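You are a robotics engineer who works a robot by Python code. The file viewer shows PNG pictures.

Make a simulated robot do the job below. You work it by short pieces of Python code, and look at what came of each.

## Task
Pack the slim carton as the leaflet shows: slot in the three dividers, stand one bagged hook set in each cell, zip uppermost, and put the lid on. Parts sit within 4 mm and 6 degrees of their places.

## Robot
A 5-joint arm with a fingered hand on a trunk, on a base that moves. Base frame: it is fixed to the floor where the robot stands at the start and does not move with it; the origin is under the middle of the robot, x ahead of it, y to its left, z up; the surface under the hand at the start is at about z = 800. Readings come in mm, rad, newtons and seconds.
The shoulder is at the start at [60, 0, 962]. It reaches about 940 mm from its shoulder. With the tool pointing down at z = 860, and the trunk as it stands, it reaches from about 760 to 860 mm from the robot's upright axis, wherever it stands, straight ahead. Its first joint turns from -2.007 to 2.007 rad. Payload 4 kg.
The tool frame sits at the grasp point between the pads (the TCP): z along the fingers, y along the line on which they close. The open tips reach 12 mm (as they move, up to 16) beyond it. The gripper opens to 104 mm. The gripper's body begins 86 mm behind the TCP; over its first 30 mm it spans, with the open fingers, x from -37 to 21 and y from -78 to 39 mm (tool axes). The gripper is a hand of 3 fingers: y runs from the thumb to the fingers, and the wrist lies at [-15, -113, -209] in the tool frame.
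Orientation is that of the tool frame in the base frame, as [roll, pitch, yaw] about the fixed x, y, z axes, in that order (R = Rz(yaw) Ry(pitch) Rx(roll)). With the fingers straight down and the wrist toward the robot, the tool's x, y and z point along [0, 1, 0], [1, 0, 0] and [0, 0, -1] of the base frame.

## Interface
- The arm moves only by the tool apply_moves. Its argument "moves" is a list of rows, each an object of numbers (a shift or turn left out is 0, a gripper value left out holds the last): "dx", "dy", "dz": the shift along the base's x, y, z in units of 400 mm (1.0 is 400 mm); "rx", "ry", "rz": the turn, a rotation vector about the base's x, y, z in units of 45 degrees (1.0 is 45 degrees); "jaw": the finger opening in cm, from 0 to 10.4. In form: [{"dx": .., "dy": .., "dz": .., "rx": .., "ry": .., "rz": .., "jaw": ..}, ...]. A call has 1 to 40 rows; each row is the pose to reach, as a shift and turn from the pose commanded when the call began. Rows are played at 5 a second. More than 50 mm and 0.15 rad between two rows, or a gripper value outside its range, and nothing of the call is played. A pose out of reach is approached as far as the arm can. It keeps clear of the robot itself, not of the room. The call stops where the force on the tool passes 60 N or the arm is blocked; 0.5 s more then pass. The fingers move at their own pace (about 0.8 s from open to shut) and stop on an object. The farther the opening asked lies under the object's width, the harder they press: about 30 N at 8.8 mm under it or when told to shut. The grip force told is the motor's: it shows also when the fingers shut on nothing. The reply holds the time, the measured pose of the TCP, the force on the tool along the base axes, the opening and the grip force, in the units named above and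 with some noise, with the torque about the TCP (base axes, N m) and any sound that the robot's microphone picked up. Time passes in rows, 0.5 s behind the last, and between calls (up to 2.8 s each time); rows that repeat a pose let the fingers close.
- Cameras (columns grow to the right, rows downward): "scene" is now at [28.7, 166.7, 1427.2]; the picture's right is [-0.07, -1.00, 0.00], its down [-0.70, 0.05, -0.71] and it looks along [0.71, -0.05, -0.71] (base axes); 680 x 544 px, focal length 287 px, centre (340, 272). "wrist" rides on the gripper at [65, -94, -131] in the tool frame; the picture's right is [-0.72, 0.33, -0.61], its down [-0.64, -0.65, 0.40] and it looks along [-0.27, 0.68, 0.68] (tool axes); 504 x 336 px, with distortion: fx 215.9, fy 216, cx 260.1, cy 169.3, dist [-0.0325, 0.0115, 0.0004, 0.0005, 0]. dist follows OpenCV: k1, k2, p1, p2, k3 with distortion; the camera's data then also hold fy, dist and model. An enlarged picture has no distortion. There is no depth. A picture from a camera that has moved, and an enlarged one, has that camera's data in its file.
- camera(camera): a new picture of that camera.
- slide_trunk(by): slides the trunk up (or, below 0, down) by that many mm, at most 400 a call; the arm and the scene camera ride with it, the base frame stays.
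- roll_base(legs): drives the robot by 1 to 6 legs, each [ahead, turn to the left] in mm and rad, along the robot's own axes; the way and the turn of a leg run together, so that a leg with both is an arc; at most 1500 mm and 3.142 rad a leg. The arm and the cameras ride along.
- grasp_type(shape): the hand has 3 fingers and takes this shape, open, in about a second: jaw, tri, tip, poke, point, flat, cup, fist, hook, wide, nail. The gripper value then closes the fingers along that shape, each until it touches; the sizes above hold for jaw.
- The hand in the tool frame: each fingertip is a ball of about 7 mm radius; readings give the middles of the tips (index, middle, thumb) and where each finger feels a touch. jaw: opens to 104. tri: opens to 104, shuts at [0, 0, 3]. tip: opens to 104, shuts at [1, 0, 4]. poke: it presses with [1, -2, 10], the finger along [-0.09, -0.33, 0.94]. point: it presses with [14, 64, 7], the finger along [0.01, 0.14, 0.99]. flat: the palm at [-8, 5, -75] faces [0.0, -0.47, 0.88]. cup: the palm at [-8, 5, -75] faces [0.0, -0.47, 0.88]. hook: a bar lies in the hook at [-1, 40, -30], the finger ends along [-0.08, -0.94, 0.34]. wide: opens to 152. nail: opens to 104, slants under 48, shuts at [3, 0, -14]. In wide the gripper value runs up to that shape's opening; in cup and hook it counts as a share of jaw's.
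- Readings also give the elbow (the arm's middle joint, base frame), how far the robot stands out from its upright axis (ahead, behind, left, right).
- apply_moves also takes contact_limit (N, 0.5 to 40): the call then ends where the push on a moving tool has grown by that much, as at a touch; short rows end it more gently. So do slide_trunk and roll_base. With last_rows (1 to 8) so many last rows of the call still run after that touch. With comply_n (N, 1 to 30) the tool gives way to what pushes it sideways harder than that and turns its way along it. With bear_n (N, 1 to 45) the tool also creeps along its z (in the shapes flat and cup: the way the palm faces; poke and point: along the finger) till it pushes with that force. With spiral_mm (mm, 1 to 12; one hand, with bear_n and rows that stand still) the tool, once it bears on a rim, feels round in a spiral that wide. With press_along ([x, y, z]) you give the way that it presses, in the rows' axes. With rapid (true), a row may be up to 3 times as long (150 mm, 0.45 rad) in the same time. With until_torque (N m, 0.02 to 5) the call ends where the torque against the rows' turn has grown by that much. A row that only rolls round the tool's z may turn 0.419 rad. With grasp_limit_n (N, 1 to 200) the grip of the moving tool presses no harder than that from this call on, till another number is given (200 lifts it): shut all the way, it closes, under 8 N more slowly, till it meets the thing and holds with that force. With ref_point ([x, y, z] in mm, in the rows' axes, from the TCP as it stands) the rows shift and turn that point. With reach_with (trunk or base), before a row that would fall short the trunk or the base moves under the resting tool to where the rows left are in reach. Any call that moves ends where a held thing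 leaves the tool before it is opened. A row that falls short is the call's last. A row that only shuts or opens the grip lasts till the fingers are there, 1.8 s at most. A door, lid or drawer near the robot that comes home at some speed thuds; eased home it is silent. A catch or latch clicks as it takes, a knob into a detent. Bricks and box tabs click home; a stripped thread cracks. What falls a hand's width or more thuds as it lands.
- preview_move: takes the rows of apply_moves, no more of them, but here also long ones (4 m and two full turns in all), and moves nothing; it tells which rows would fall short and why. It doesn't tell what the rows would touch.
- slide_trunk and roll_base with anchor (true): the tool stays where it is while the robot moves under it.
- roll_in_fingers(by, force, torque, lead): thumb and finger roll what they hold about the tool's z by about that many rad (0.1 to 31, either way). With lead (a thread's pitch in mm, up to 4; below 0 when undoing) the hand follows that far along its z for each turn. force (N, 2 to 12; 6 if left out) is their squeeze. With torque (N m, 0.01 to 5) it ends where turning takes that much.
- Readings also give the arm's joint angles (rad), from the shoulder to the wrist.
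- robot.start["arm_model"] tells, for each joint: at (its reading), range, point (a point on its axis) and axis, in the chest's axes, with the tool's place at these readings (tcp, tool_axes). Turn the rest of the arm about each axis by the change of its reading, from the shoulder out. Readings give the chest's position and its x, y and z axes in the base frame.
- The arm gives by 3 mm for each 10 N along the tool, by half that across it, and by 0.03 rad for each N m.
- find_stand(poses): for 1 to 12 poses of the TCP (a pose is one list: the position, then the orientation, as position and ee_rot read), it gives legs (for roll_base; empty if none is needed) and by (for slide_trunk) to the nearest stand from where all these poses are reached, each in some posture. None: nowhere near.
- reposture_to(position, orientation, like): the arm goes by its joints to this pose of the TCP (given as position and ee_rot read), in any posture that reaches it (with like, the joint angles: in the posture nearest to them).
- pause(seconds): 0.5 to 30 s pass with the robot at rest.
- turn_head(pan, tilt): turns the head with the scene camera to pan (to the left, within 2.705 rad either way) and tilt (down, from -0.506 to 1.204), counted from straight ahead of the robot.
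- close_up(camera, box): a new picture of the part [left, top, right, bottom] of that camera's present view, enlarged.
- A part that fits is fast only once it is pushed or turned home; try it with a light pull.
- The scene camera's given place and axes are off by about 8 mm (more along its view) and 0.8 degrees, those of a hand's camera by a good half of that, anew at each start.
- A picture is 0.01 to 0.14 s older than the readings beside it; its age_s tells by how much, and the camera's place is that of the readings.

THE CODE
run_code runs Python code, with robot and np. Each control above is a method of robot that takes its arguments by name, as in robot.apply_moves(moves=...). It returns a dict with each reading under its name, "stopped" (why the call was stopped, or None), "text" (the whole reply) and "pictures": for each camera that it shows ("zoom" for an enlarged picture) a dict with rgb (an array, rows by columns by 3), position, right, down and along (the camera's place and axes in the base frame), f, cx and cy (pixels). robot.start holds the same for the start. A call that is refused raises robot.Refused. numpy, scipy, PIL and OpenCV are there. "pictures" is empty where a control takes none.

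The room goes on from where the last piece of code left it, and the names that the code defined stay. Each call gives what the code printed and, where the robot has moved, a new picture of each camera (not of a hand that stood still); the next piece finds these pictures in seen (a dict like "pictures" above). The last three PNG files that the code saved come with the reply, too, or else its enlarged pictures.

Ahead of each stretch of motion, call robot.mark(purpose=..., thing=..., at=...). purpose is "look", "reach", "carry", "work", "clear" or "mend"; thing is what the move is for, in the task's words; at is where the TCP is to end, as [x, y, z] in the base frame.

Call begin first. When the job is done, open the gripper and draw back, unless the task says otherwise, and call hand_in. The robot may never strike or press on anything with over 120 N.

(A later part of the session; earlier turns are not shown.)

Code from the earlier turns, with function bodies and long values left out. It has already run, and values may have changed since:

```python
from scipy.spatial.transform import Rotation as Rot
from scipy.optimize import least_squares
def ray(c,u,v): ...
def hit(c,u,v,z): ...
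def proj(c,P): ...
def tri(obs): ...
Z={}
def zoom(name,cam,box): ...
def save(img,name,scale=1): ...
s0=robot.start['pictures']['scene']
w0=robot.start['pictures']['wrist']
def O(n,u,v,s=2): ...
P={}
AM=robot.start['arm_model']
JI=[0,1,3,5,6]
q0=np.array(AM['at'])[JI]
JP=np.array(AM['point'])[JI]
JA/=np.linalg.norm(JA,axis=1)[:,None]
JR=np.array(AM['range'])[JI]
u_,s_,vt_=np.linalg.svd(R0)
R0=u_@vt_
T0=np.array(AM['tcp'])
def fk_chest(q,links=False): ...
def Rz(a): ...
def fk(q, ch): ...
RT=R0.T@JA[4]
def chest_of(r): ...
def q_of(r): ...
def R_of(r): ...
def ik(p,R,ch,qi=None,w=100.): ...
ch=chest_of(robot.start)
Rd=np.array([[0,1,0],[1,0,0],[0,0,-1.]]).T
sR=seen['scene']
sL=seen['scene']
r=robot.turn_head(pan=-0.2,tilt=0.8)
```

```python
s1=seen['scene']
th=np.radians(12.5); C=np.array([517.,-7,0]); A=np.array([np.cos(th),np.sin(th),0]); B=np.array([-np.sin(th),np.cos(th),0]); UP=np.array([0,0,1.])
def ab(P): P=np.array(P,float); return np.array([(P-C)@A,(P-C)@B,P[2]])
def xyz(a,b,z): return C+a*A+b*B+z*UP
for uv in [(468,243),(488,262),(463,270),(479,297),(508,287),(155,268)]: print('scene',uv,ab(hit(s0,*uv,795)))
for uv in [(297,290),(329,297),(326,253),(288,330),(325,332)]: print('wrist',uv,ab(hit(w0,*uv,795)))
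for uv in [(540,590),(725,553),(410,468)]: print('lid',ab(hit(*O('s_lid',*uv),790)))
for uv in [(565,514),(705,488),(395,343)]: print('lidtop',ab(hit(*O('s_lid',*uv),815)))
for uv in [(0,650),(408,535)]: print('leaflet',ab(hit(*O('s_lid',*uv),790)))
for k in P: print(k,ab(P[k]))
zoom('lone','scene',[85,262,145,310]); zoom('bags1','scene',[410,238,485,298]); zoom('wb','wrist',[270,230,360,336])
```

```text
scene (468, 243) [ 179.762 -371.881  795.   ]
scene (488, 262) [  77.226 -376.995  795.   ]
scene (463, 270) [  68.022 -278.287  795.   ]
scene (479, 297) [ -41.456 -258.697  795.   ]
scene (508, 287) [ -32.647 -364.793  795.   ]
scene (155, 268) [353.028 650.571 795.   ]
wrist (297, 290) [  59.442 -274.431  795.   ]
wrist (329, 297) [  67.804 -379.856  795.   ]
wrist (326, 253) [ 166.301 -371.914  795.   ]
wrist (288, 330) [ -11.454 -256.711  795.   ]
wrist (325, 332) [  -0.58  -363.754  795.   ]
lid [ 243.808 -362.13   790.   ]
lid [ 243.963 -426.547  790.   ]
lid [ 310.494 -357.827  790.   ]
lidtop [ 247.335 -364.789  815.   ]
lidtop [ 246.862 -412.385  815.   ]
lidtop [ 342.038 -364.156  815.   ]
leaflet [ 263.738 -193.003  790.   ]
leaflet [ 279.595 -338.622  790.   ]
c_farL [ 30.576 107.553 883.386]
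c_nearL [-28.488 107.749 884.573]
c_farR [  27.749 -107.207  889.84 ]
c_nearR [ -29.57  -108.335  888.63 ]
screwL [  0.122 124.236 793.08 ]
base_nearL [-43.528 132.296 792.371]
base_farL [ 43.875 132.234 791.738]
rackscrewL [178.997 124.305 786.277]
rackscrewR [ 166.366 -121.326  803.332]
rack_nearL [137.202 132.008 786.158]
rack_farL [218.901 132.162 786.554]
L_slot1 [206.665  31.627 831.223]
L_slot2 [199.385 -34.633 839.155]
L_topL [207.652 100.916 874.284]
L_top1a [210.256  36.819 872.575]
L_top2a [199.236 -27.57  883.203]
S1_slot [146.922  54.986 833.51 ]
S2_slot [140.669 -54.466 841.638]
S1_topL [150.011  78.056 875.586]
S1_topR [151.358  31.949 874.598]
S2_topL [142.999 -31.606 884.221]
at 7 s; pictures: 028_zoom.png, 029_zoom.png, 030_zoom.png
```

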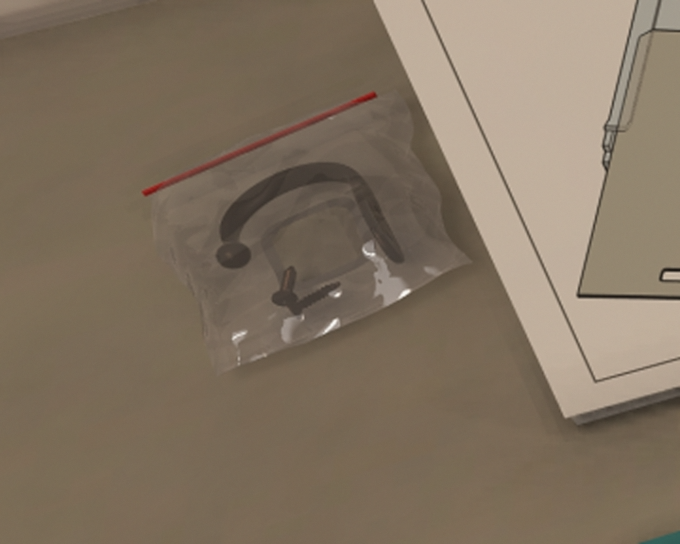

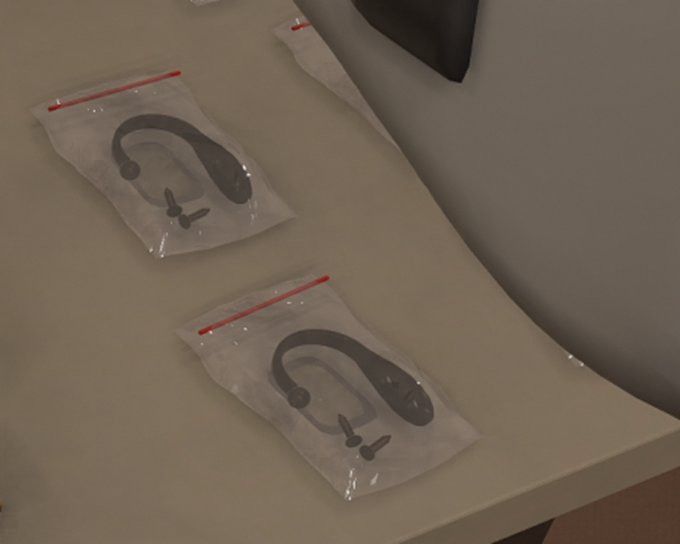

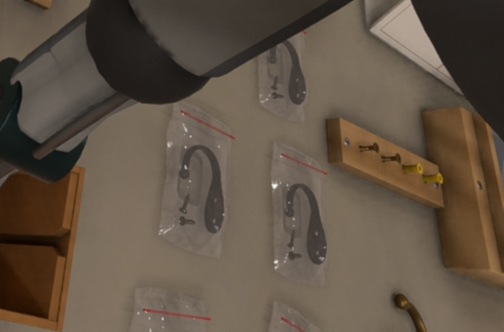

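```python
cur=r
def row_to(p,R,p0,Rr0,jaw=None):
    d=(np.array(p)-p0)/400.; rv=Rot.from_matrix(R@Rr0.T).as_rotvec()/(np.pi/4)
    o=dict(dx=float(d[0]),dy=float(d[1]),dz=float(d[2]),rx=float(rv[0]),ry=float(rv[1]),rz=float(rv[2]))
    if jaw is not None: o['jaw']=float(jaw)
    return o
pc,Rc=fk(q_of(cur),ch)
for dist,z in [(470,870),(470,1000),(520,1000),(700,870)]:
    for a1 in [45,60,75,90,105,-60,-100]:
        q,_,_=ik(np.array([60+dist,15,z]),Rd,ch); q[0]=-np.radians(a1)
        qs=[q_of(cur)+(q-q_of(cur))*t for t in np.linspace(0,1,7)[1:]]
        rows=[row_to(*fk(x,ch),pc,Rc) for x in qs]
        t=robot.preview_move(moves=rows)['text'].split('\n')[0]
        print(dist,z,a1,t[:170])
```

```text
470 870 45 every row is in reach
470 870 60 every row is in reach
470 870 75 every row is in reach
470 870 90 every row is in reach
470 870 105 every row is in reach
470 870 -60 every row is in reach
470 870 -100 every row is in reach
470 1000 45 every row is in reach
470 1000 60 every row is in reach
470 1000 75 every row is in reach
470 1000 90 every row is in reach
470 1000 105 every row is in reach
470 1000 -60 every row is in reach
470 1000 -100 every row is in reach
520 1000 45 every row is in reach
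520 1000 60 every row is in reach
520 1000 75 every row is in reach
520 1000 90 every row is in reach
520 1000 105 every row is in reach
520 1000 -60 every row is in reach
520 1000 -100 every row is in reach
700 870 45 every row is in reach
700 870 60 every row is in reach
700 870 75 every row is in reach
700 870 90 every row is in reach
700 870 105 would fall short: row 6 (row 6: the arm would meet the robot's body; short by 20.0 mm and 0.035 rad; the last pose is in reach with the trunk moved by 100.0 mm; with reac
700 870 -60 every row is in reach
700 870 -100 every row is in reach
at 7 s; pictures: scene, wrist
```

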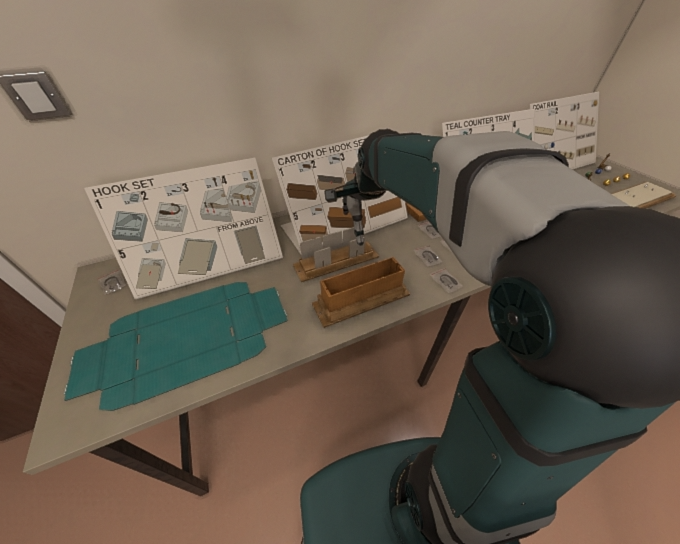

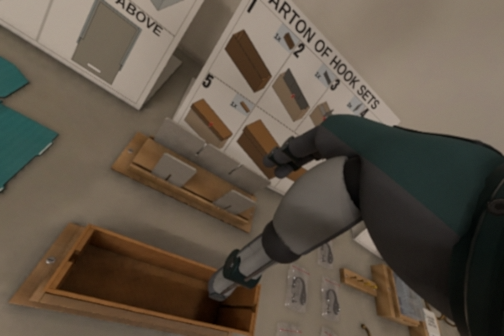

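```python
def base_ab(r):
    c=chest_of(r); p=ab([c[0],c[1],0]); return p[0],p[1],c[3]-th
def sim_legs(st,legs,n=1):
    x,y,h=st; out=[]
    for d,t in legs:
        for i in range(n):
            dd,tt=d/n,t/n
            k=dd*(np.sinc(tt/2/np.pi))
            x+=k*np.cos(h+tt/2); y+=k*np.sin(h+tt/2); h+=tt; out.append((x,y,h))
    return out
def shoulder(st): return np.array([st[0]+60*np.cos(st[2]),st[1]+60*np.sin(st[2])])
st=base_ab(cur); print(st)
def f(x):
    e=sim_legs(st,[[x[0],np.radians(-50)],[x[1],0]])[-1]; return shoulder(e)-[-490,-15]
x=least_squares(f,[-90,140]).x; legs=[[float(x[0]),float(np.radians(-50))],[float(x[1]),0.]]; print(legs,sim_legs(st,legs))
robot.mark(purpose='reach',thing='long divider',at=list(xyz(203,0,872)))
r=robot.roll_base(legs=legs); cur=r; print(r['text']); print(base_ab(r),shoulder(base_ab(r)))
```

```text
(np.float64(-503.8267897428476), np.float64(119.27537858844337), np.float64(-0.2181661564992912))
[[-121.50665723960455, -0.8726646259971648], [172.14946612919712, 0.0]] [(np.float64(-597.1946940484102), np.float64(190.9190913731385), np.float64(-1.090830782496456)), (np.float64(-517.7049167941019), np.float64(38.22064999069332), np.float64(-1.090830782496456))]
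time: 11.0
position: [375.9, -505.2, 1020.5]
ee_rot: [3.14, 0.006, 0.699]
force: [-0.1, -0.2, 0.0]
wrist_torque: [-0.02, 0.0, 0.01]
opening: 103.6
finger_force: 0.1
shape: jaw
fingertips: [[5.8, 57.4, 3.2], [-11.5, 59.7, 4.1], [-1.1, -59.0, 1.8]]
joint angles: [0.012, 0.012, 0.0, 1.868, 0.0, 0.618, -0.009]
elbow: [70.4, -160.0, 1299.1]
trunk travel left (down, up): [-475.0, 515.0]
robot x, y, heading: [5.7, -85.2, -0.866]
stands out: [639.0, 286.0, 326.0, 326.0]
chest position: [3.7, -81.9, 962.4]
chest axes: [[0.6475, -0.7621, 0.001], [0.7621, 0.6475, -0.0001], [-0.0006, 0.0008, 1.0]]
head pan, tilt: [-0.199, 0.798]
(np.float64(-517.3440675386256), np.float64(37.97388290114518), np.float64(-1.084685566041833)) [-489.313  -15.076]
at 11 s; pictures: scene, wrist
```

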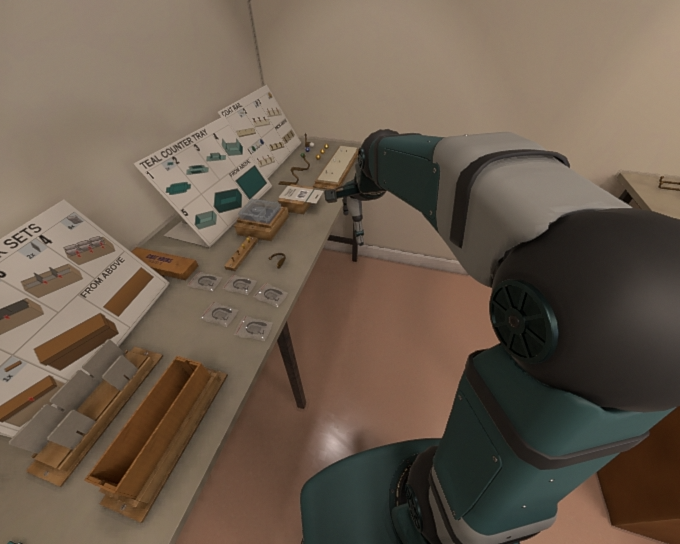

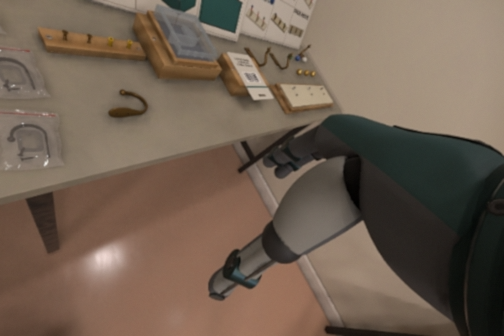

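```python
s2=seen['scene']; w2=seen['wrist']
zoom('w2bags','wrist',[0,30,140,180])
robot.mark(purpose='look',thing='leaflet, carton and dividers',at=cur['position'])
r=robot.turn_head(pan=0.75,tilt=0.9); cur=r
s3=robot.camera(camera='scene')['pictures']['scene']
def zoom_at(name,cam,full,Pw,half,asp=None):
    uv=proj(full,Pw)[0]; H,W=full['rgb'].shape[:2]
    hw=half; hh=half*H/W
    l=np.clip(uv[0]-hw,0,W-2*hw); t=np.clip(uv[1]-hh,0,H-2*hh)
    z=zoom(name,cam,[round(l),round(t),round(l+2*hw),round(t+2*hh)]); return z
zoom_at('leaf','scene',s3,xyz(330,-110,900),110); save(Z['leaf']['rgb'],'leaf.png',2)
zoom_at('leaf4','scene',s3,xyz(360,-260,960),50); save(Z['leaf4']['rgb'],'leaf4.png',1.5)
zoom_at('bags3','scene',s3,xyz(80,-320,800),75); save(Z['bags3']['rgb'],'bags3.png',2)
```

```text
at 13 s; pictures: scene, wrist, leaf.png, leaf4.png, bags3.png
```

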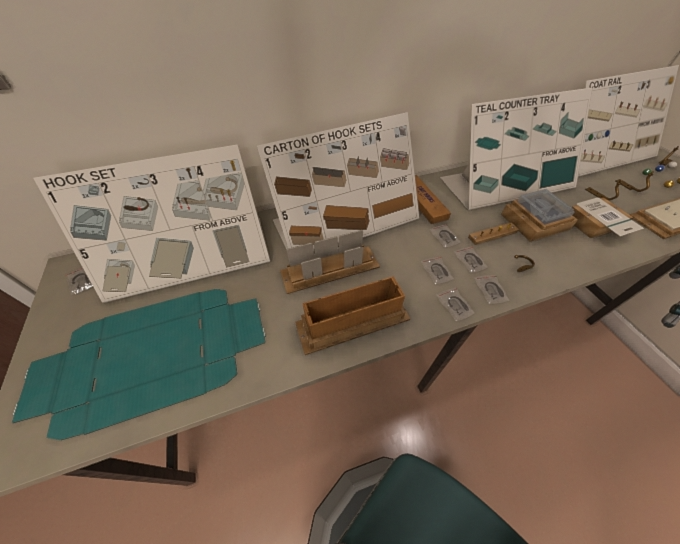

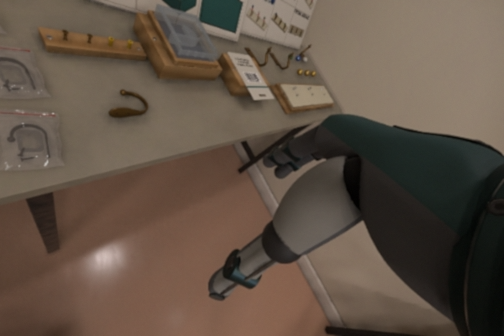

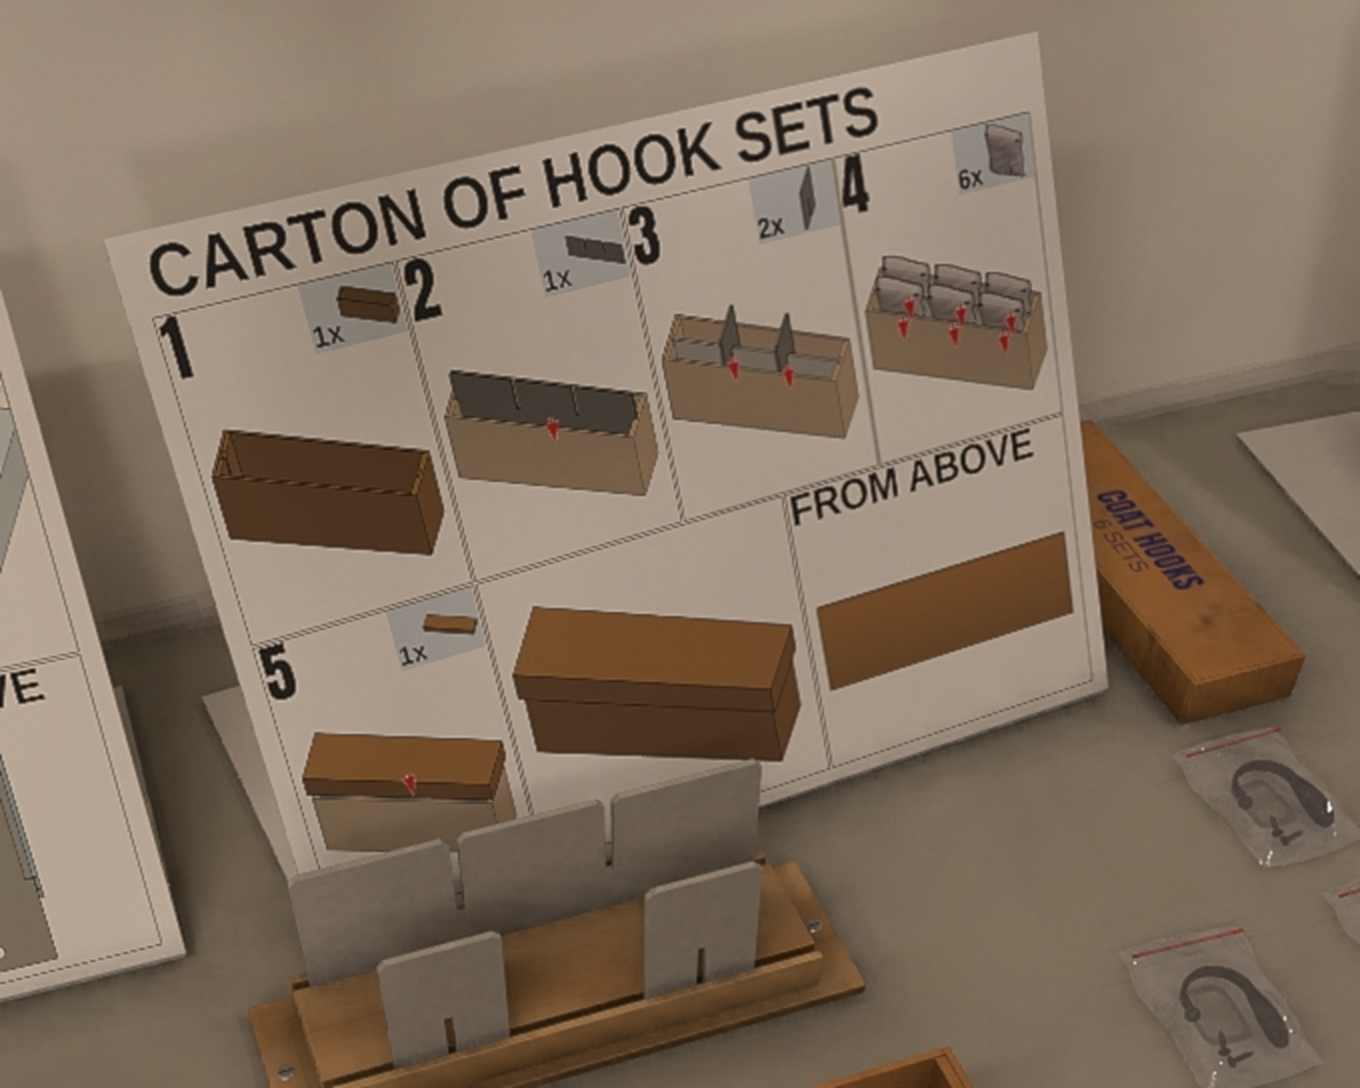

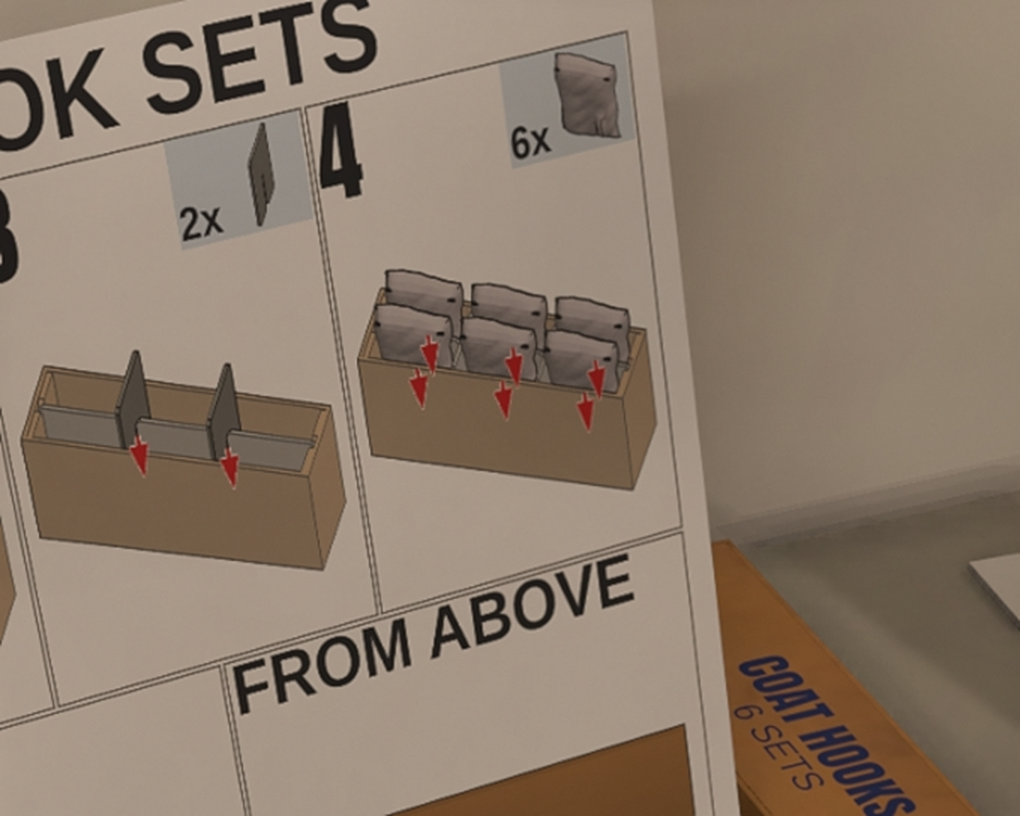

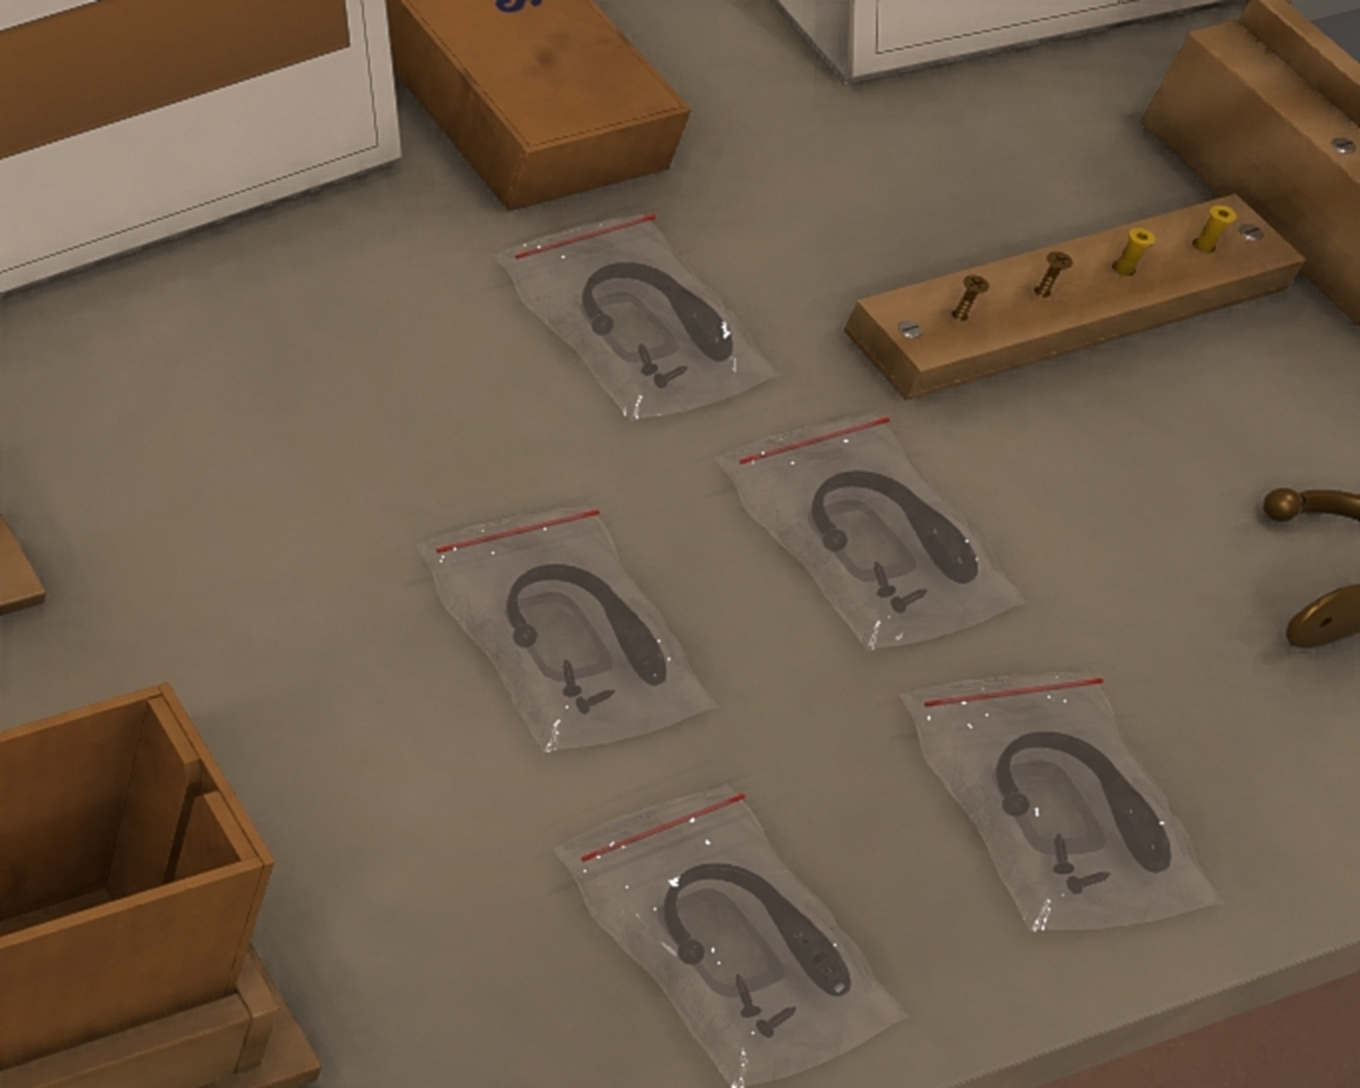

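```python
a_=hit(Z['lone'],143,192,800); b_=hit(Z['lone'],376,95,800); c_=hit(Z['lone'],220,373,800); d_=hit(Z['lone'],470,263,800)
print(ab(a_),ab(b_),ab(c_),ab(d_),np.linalg.norm(a_-b_),np.linalg.norm(a_-c_),np.linalg.norm(c_-d_))
cs=[hit(*O('bags3',*uv),800) for uv in [(416,547),(596,505),(545,753),(718,707),(437,551),(599,512)]]
print([ab(c) for c in cs],np.linalg.norm(cs[0]-cs[1]),np.linalg.norm(cs[0]-cs[2]),np.linalg.norm(cs[2]-cs[3]),np.linalg.norm(cs[4]-cs[5]))
zoom('t1','scene',[480,130,680,290]); save(Z['t1']['rgb'],'t1.png',2)
zoom('t2','scene',[0,220,200,380]); save(Z['t2']['rgb'],'t2.png',2)
zoom('t3','scene',[220,190,380,318]); save(Z['t3']['rgb'],'t3.png',2)
```

```text
[379.891 688.27  800.   ] [395.618 635.516 800.   ] [301.154 662.51  800.   ] [317.127 608.098 800.   ] 55.04830233754016 82.84339980229952 56.707705497760514
[array([ 106.486, -243.286,  800.   ]), array([ 103.265, -305.457,  800.   ]), array([  23.97 , -239.898,  800.   ]), array([  21.875, -297.093,  800.   ]), array([ 102.894, -248.644,  800.   ]), array([ 100.398, -304.784,  800.   ])] 62.25433064094674 82.58510090438351 57.23373448270886 56.19611927614146
at 13 s; pictures: t1.png, t2.png, t3.png
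```

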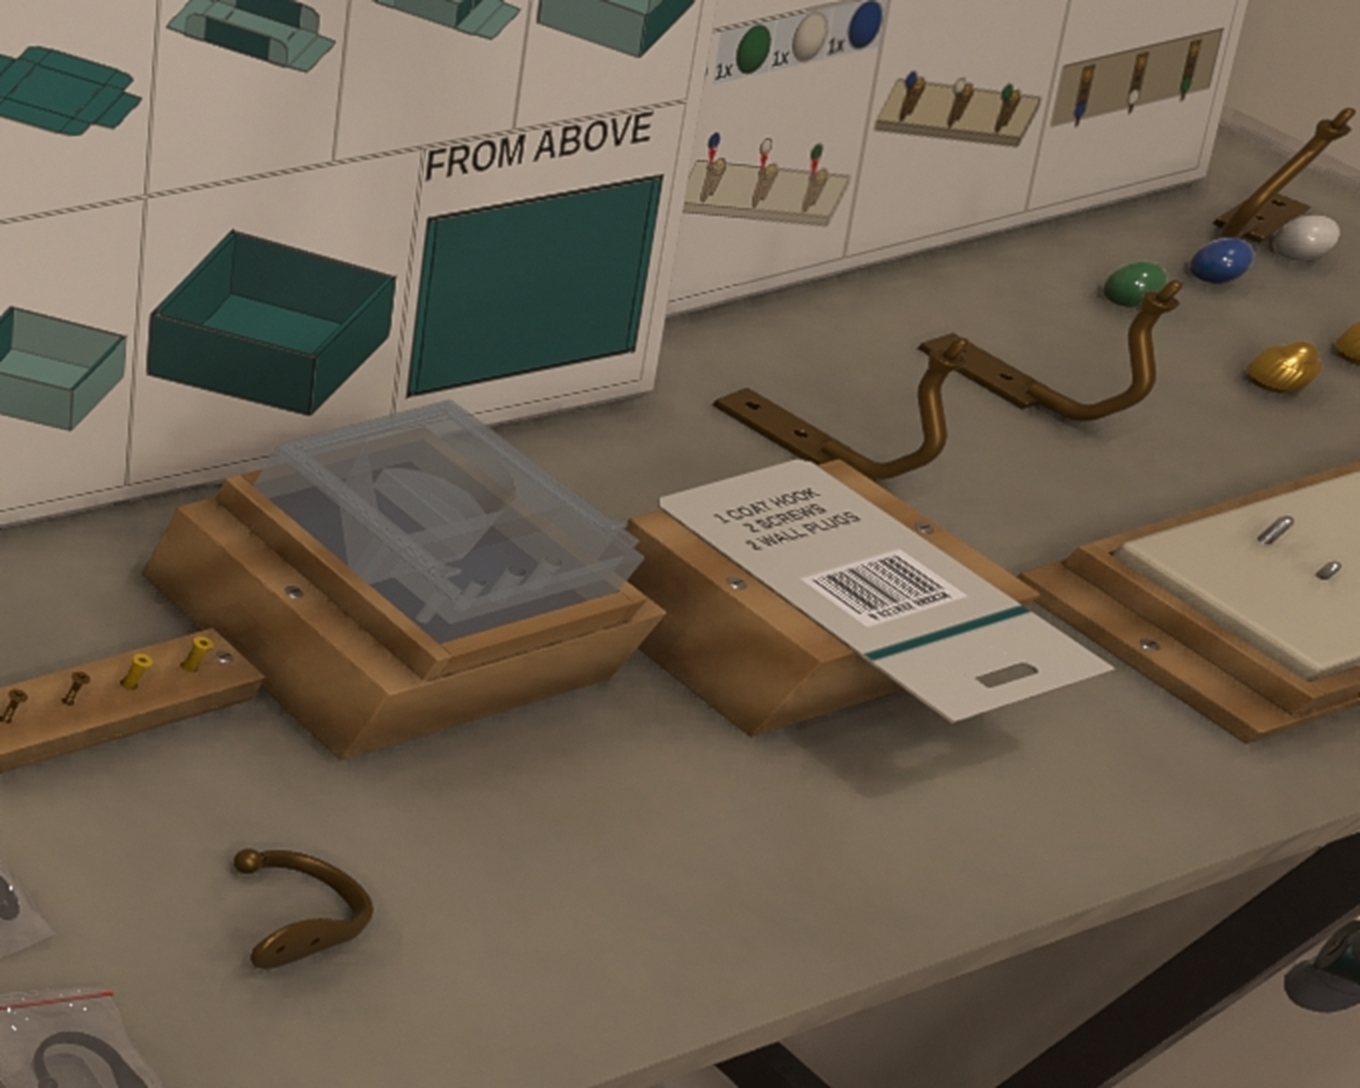

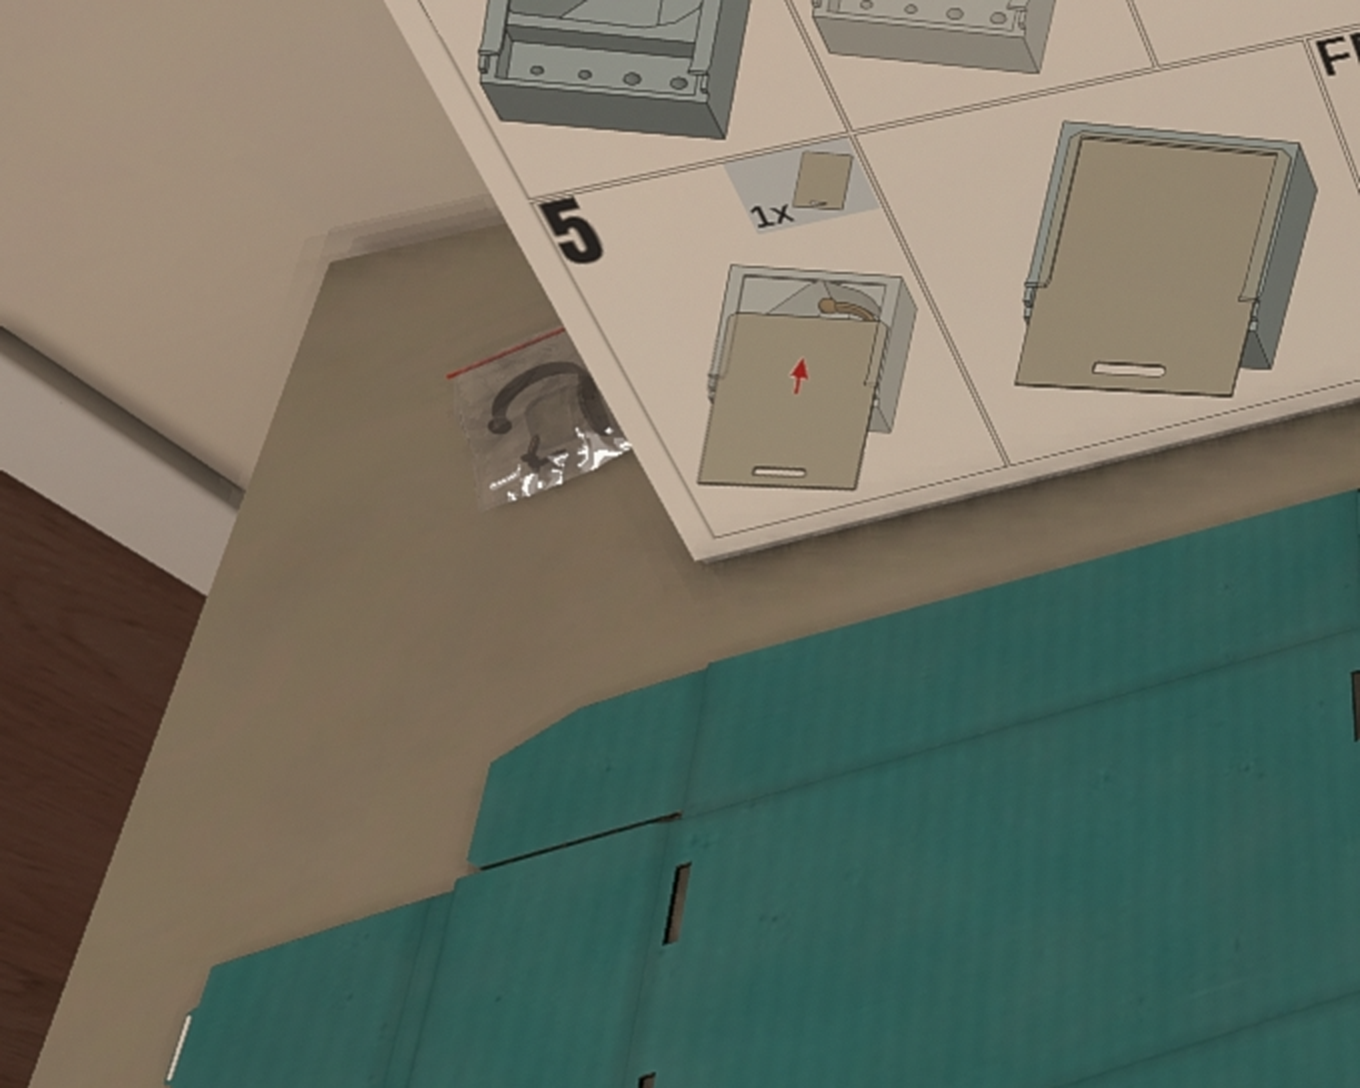

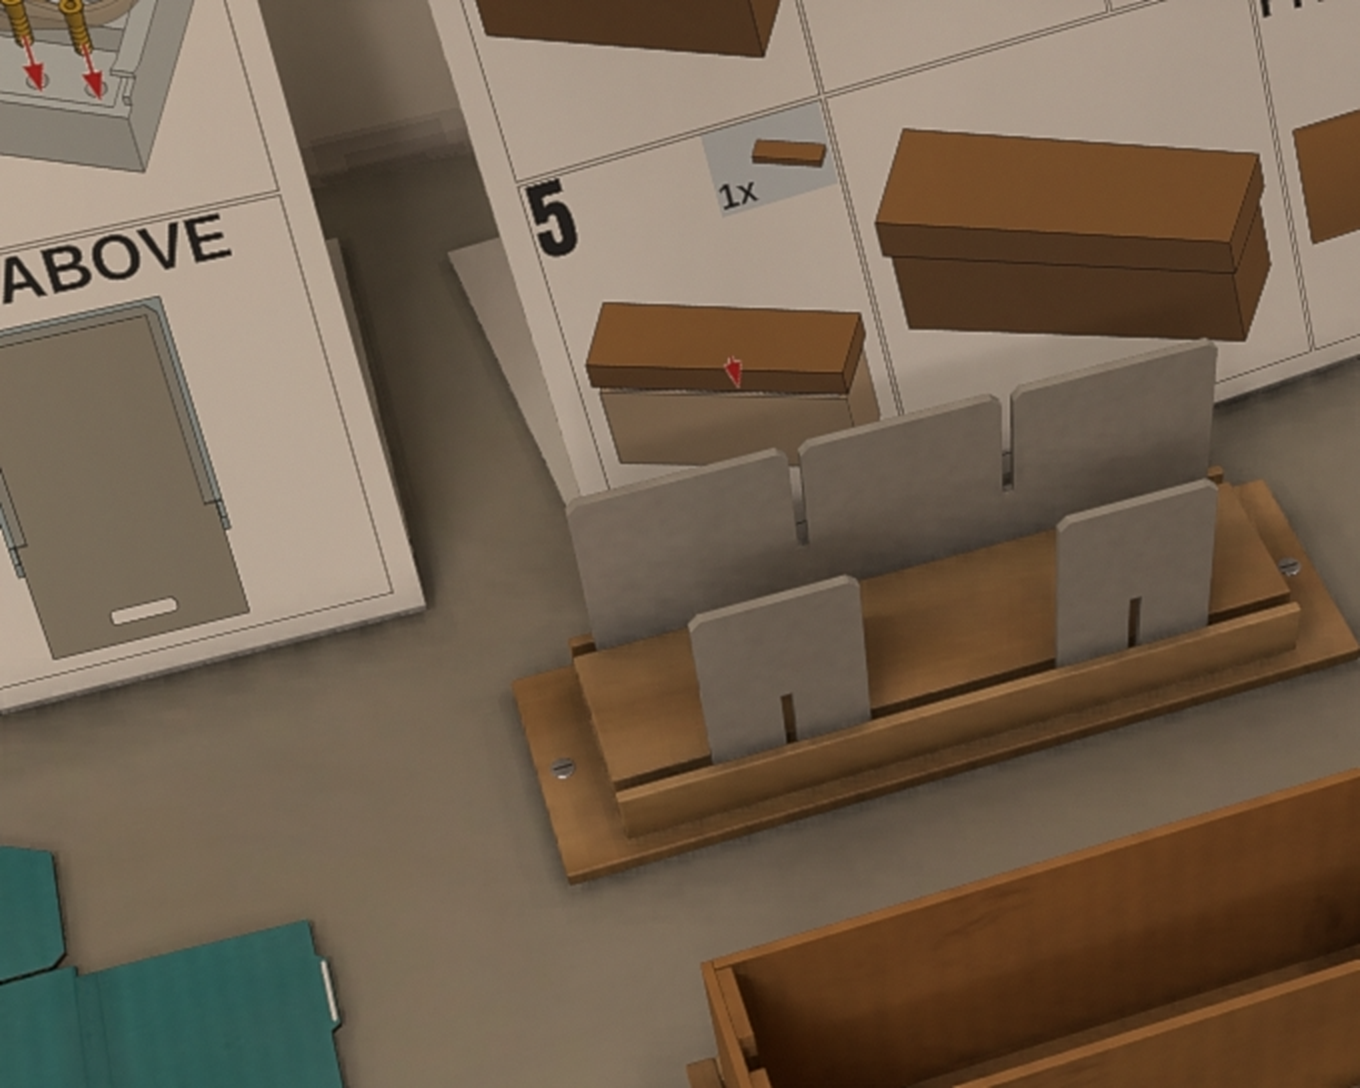

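```python
zoom_at('s3c','scene',s3,xyz(0,0,845),62); save(Z['s3c']['rgb'],'s3c.png',2)
zoom_at('s3r','scene',s3,xyz(178,0,830),57); save(Z['s3r']['rgb'],'s3r.png',2)
zoom_at('s3l','scene',s3,xyz(330,-395,810),45); save(Z['s3l']['rgb'],'s3l.png',2)
```

```text
at 13 s; pictures: s3c.png, s3r.png, s3l.png
```

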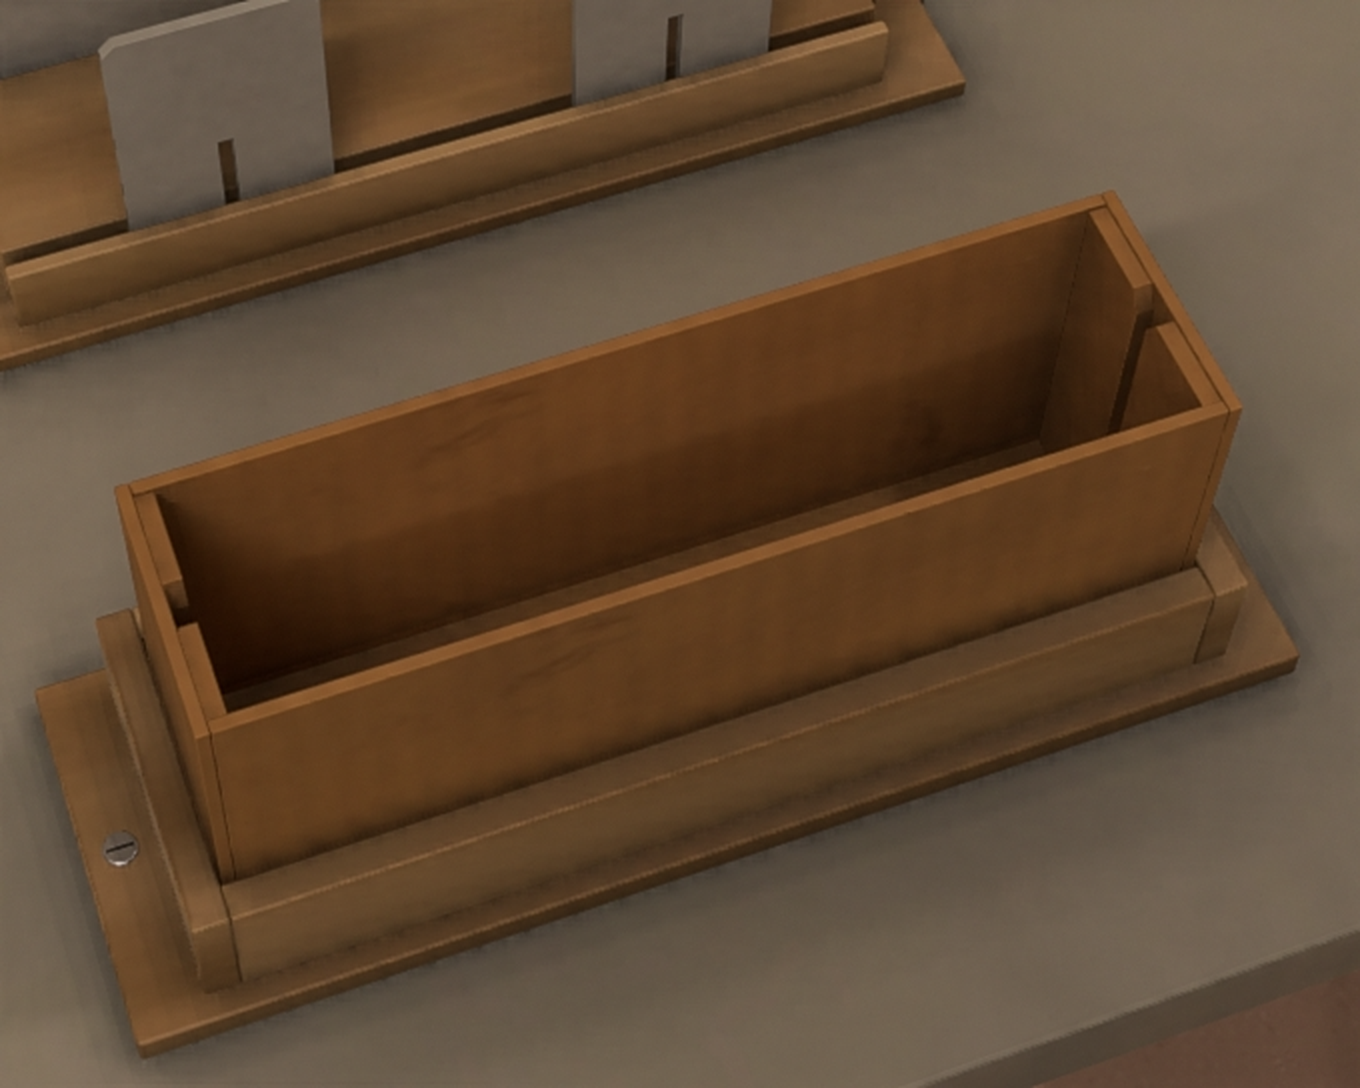

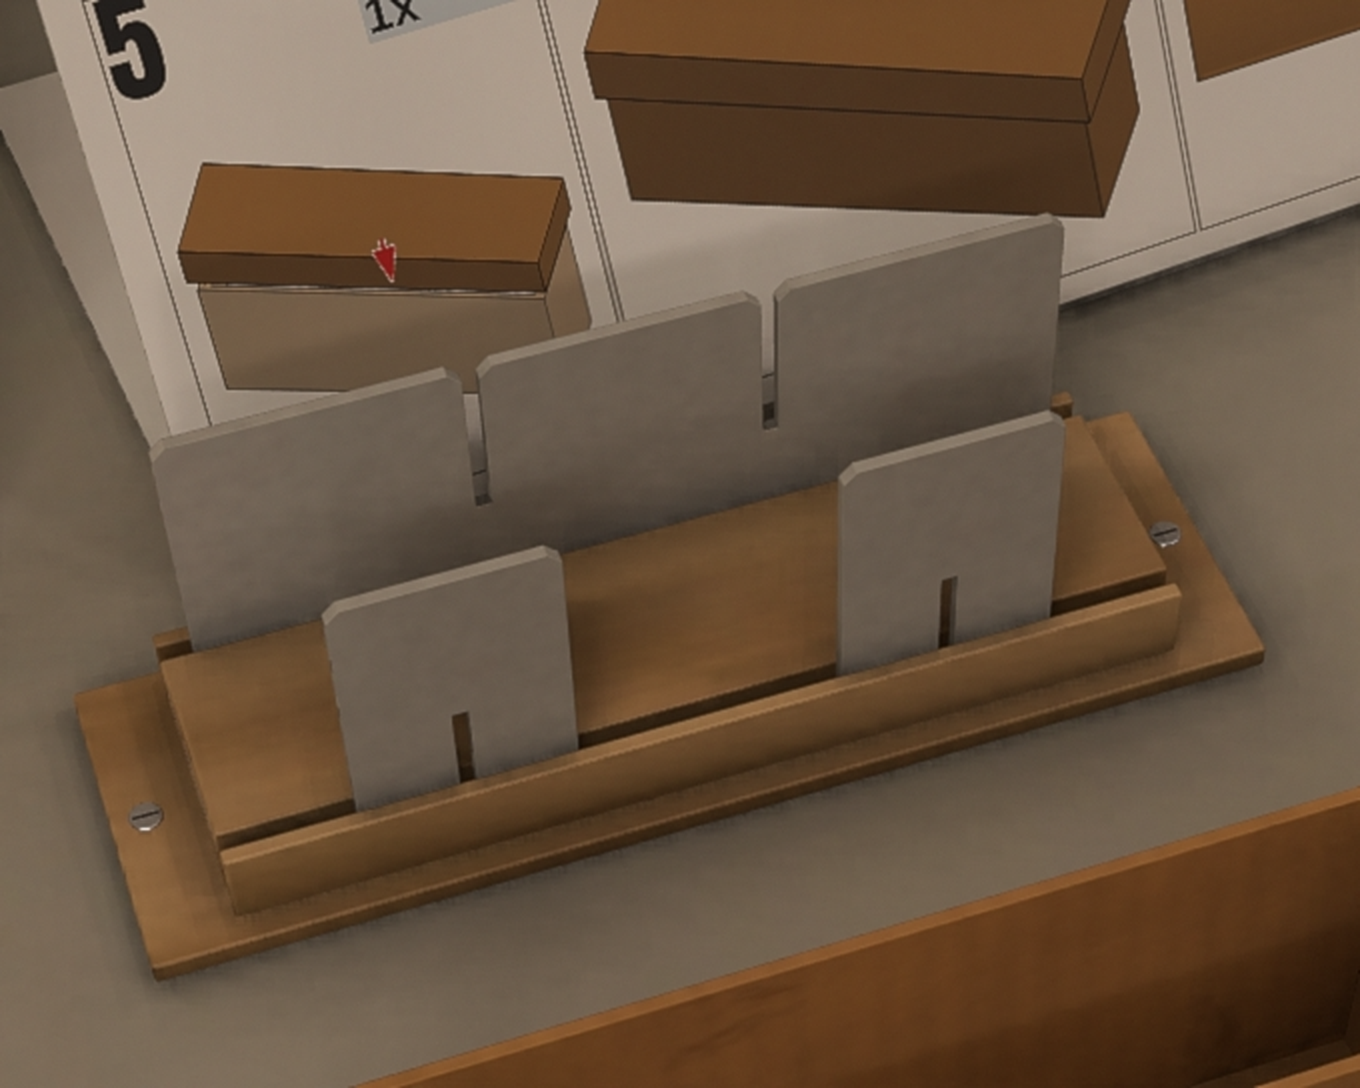

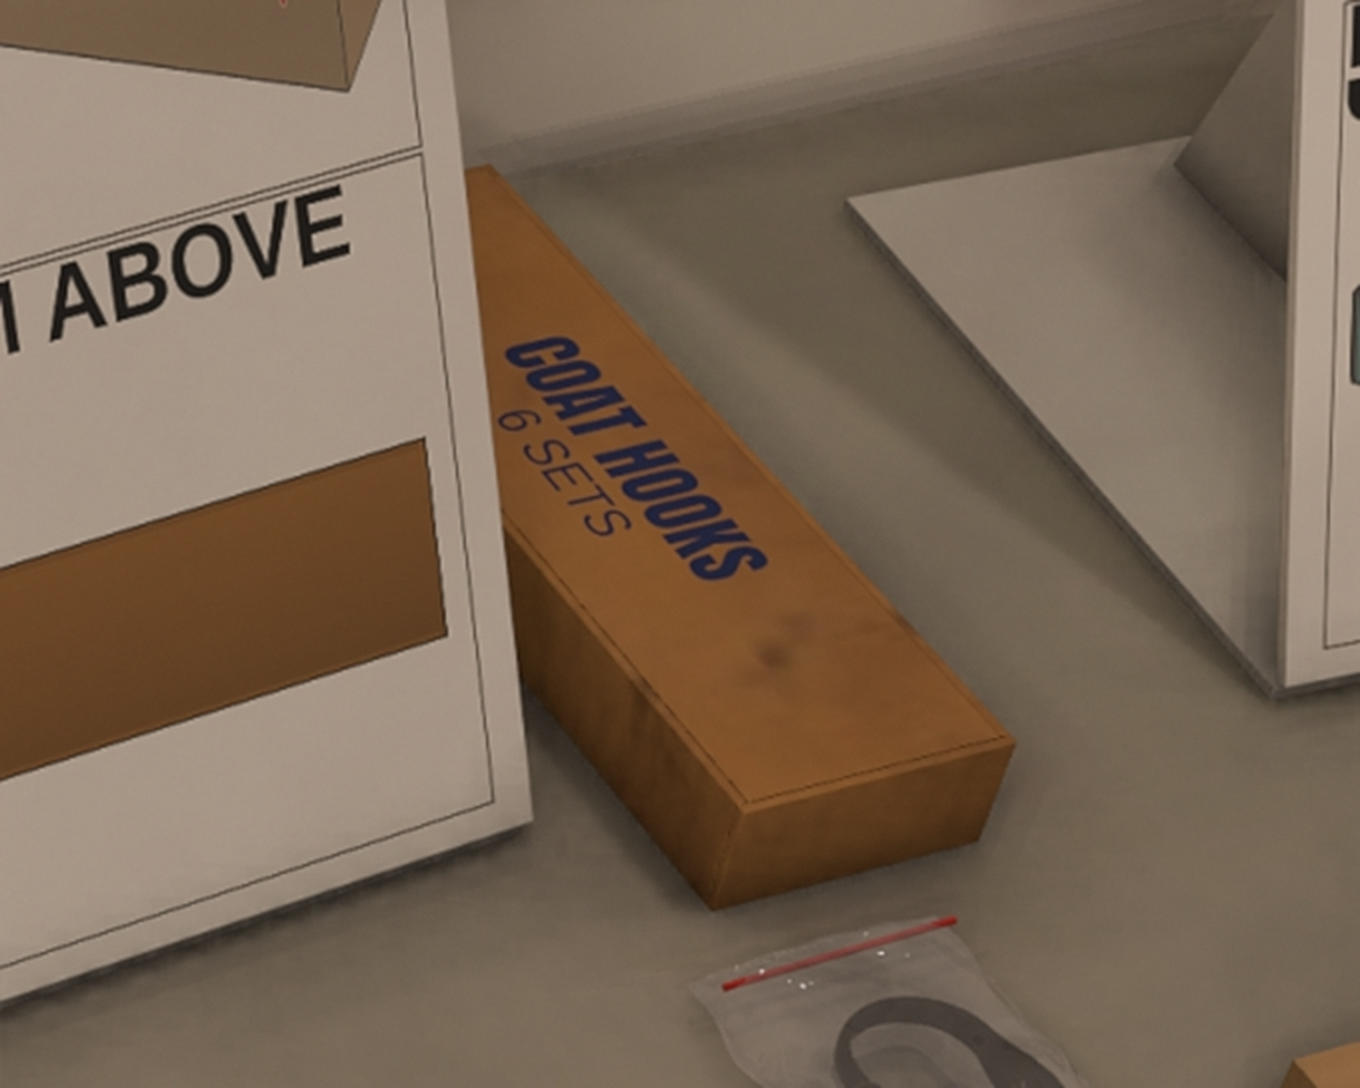

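```python
from scipy.interpolate import CubicSpline, PchipInterpolator
LOG=[]
def pr_of(q): return q[1]+q[2]+q[3], q[4]
def q_from(p,pitch,roll,ch,qi=None):
    if qi is None:
        d=Rz(-ch[3])@(np.array(p)-ch[:3]); qi=np.array([-np.arctan2(d[1],d[0]-60),0.4,1.8])
    def mk(x): return np.array([x[0],x[1],x[2],pitch-x[1]-x[2],roll])
    s=least_squares(lambda x: fk(mk(x),ch)[0]-p,np.array(qi[:3]),method='lm')
    q=mk(s.x); return q,np.linalg.norm(s.fun)
def q_ok(q,m=0.0): return bool(np.all(q>=JR[:,0]+m) and np.all(q<=JR[:,1]-m))
def state(r=None):
    r=cur if r is None else r
    ch=chest_of(r); q=q_of(r); p,R=fk(q,ch); return ch,q,p,R
def show(r):
    p=ab(r['position']); 
    print('t',r['time'],'stop',r['stopped'],'abz',p.round(1),'F',np.array([np.dot(r['force'],A),np.dot(r['force'],B),r['force'][2]]).round(1),'T',r['wrist_torque'],'open',r['opening'],'grip',r['finger_force'],'q',q_of(r),'cz',r['chest position'][2])
    for l in r['text'].split('\n'):
        if any(k in l for k in ['touch','sound','short','heard','click','thud','left the','mean']): print('   ',l)
def plan(wps,step=35.,rstep=0.11,jaw=None,ease=True,n=None):
    """wps: list of (p_world,pitch,roll[,jaw]); smooth path from the present pose"""
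    ch,q,p,R=state(); pm=np.array(cur['position'])
    off=p-pm if np.linalg.norm(p-pm)>2.5 else np.zeros(3)
    j0=JAW[0]
    K=[np.r_[p,pr_of(q),j0]]
    for w in wps:
        K.append(np.r_[np.array(w[0])+off,w[1],w[2],w[3] if len(w)>3 and w[3] is not None else K[-1][5]])
    K=np.array(K)
    if jaw is not None: K[1:,5]=jaw
    seg=np.maximum(np.linalg.norm(np.diff(K[:,:3],axis=0),axis=1)/step,np.linalg.norm(np.diff(K[:,3:5],axis=0),axis=1)/rstep)
    seg=np.maximum(seg,0.3)
    s=np.r_[0,np.cumsum(seg)]
    f=PchipInterpolator(s,K) if len(K)>2 else (lambda t: K[0]+(K[1]-K[0])*t/s[-1])
    N=n or max(1,int(np.ceil(s[-1]*(1.15 if ease else 1))))
    while True:
        u=np.linspace(0,1,N+1)[1:]
        if ease and N>3: u=u-0.35*np.sin(2*np.pi*u)/(2*np.pi)
        qs=[];qi=q;rows=[];pp,RR=p,R;ok=True
        for t in u*s[-1]:
            k=f(t); qi,e=q_from(k[:3],k[3],k[4],ch,qi)
            if e>0.5 or not q_ok(qi): raise Exception(f'unreachable {ab(k[:3])} {qi} {e}')
            p1,R1=fk(qi,ch)
            if np.linalg.norm(p1-pp)>49 or Rot.from_matrix(R1@RR.T).magnitude()>0.147: ok=False;break
            pp,RR=p1,R1; qs.append(qi); rows.append(row_to(p1,R1,p,R,round(float(k[5]),2)))
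        if ok: return rows,qs
        N+=1
JAW=[10.4]
def run(rows,hold=0,**kw):
    global cur
    rows=list(rows)+[dict(rows[-1]) for _ in range(hold)]
    assert len(rows)<=40,len(rows)
    r=robot.apply_moves(moves=rows,**kw); cur=r; LOG.append(r)
    if 'jaw' in rows[-1]: JAW[0]=rows[-1]['jaw']
    show(r); return r
def go(wps,hold=0,step=35.,rstep=0.11,jaw=None,ease=True,n=None,**kw):
    rows,qs=plan(wps,step,rstep,jaw,ease,n); return run(rows,hold,**kw)
PD=q0[1]+q0[2]+q0[3]; print(PD)
def cam_pred(q,ch):
    p,R=fk(q,ch); c=dict(w0); R00=R_of(robot.start); p00=np.array(robot.start['position'])
    for k in ['right','down','along']: c[k]=R@R00.T@w0[k]
    c['position']=p+R@R00.T@(w0['position']-p00); return c
ch,q,p,R=state(); print(ab(p))
qq,_=q_from(xyz(10,-190,985),PD,0,ch); c=cam_pred(qq,ch); print(ab(c['position']))
for X in [(0,0,885),(0,100,885),(0,-107,885),(205,0,880),(205,100,880),(-35,-258,800),(65,-277,800),(72,-378,800),(172,-372,800)]: print(X,proj(c,xyz(*X)))
```

```text
2.49582
[-245.261 -457.06  1019.639]
[ -54.13   -96.725 1115.037]
(0, 0, 885) [[-71.848 188.442]]
(0, 100, 885) [[-1215.474    47.971]]
(0, -107, 885) [[114.853 226.615]]
(205, 0, 880) [[86.524 37.515]]
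(205, 100, 880) [[-44.811 -37.327]]
(-35, -258, 800) [[214.525 288.999]]
(65, -277, 800) [[233.713 223.93 ]]
(72, -378, 800) [[277.965 232.81 ]]
(172, -372, 800) [[276.102 186.734]]
at 13 s; pictures: none, as the robot has not moved
```

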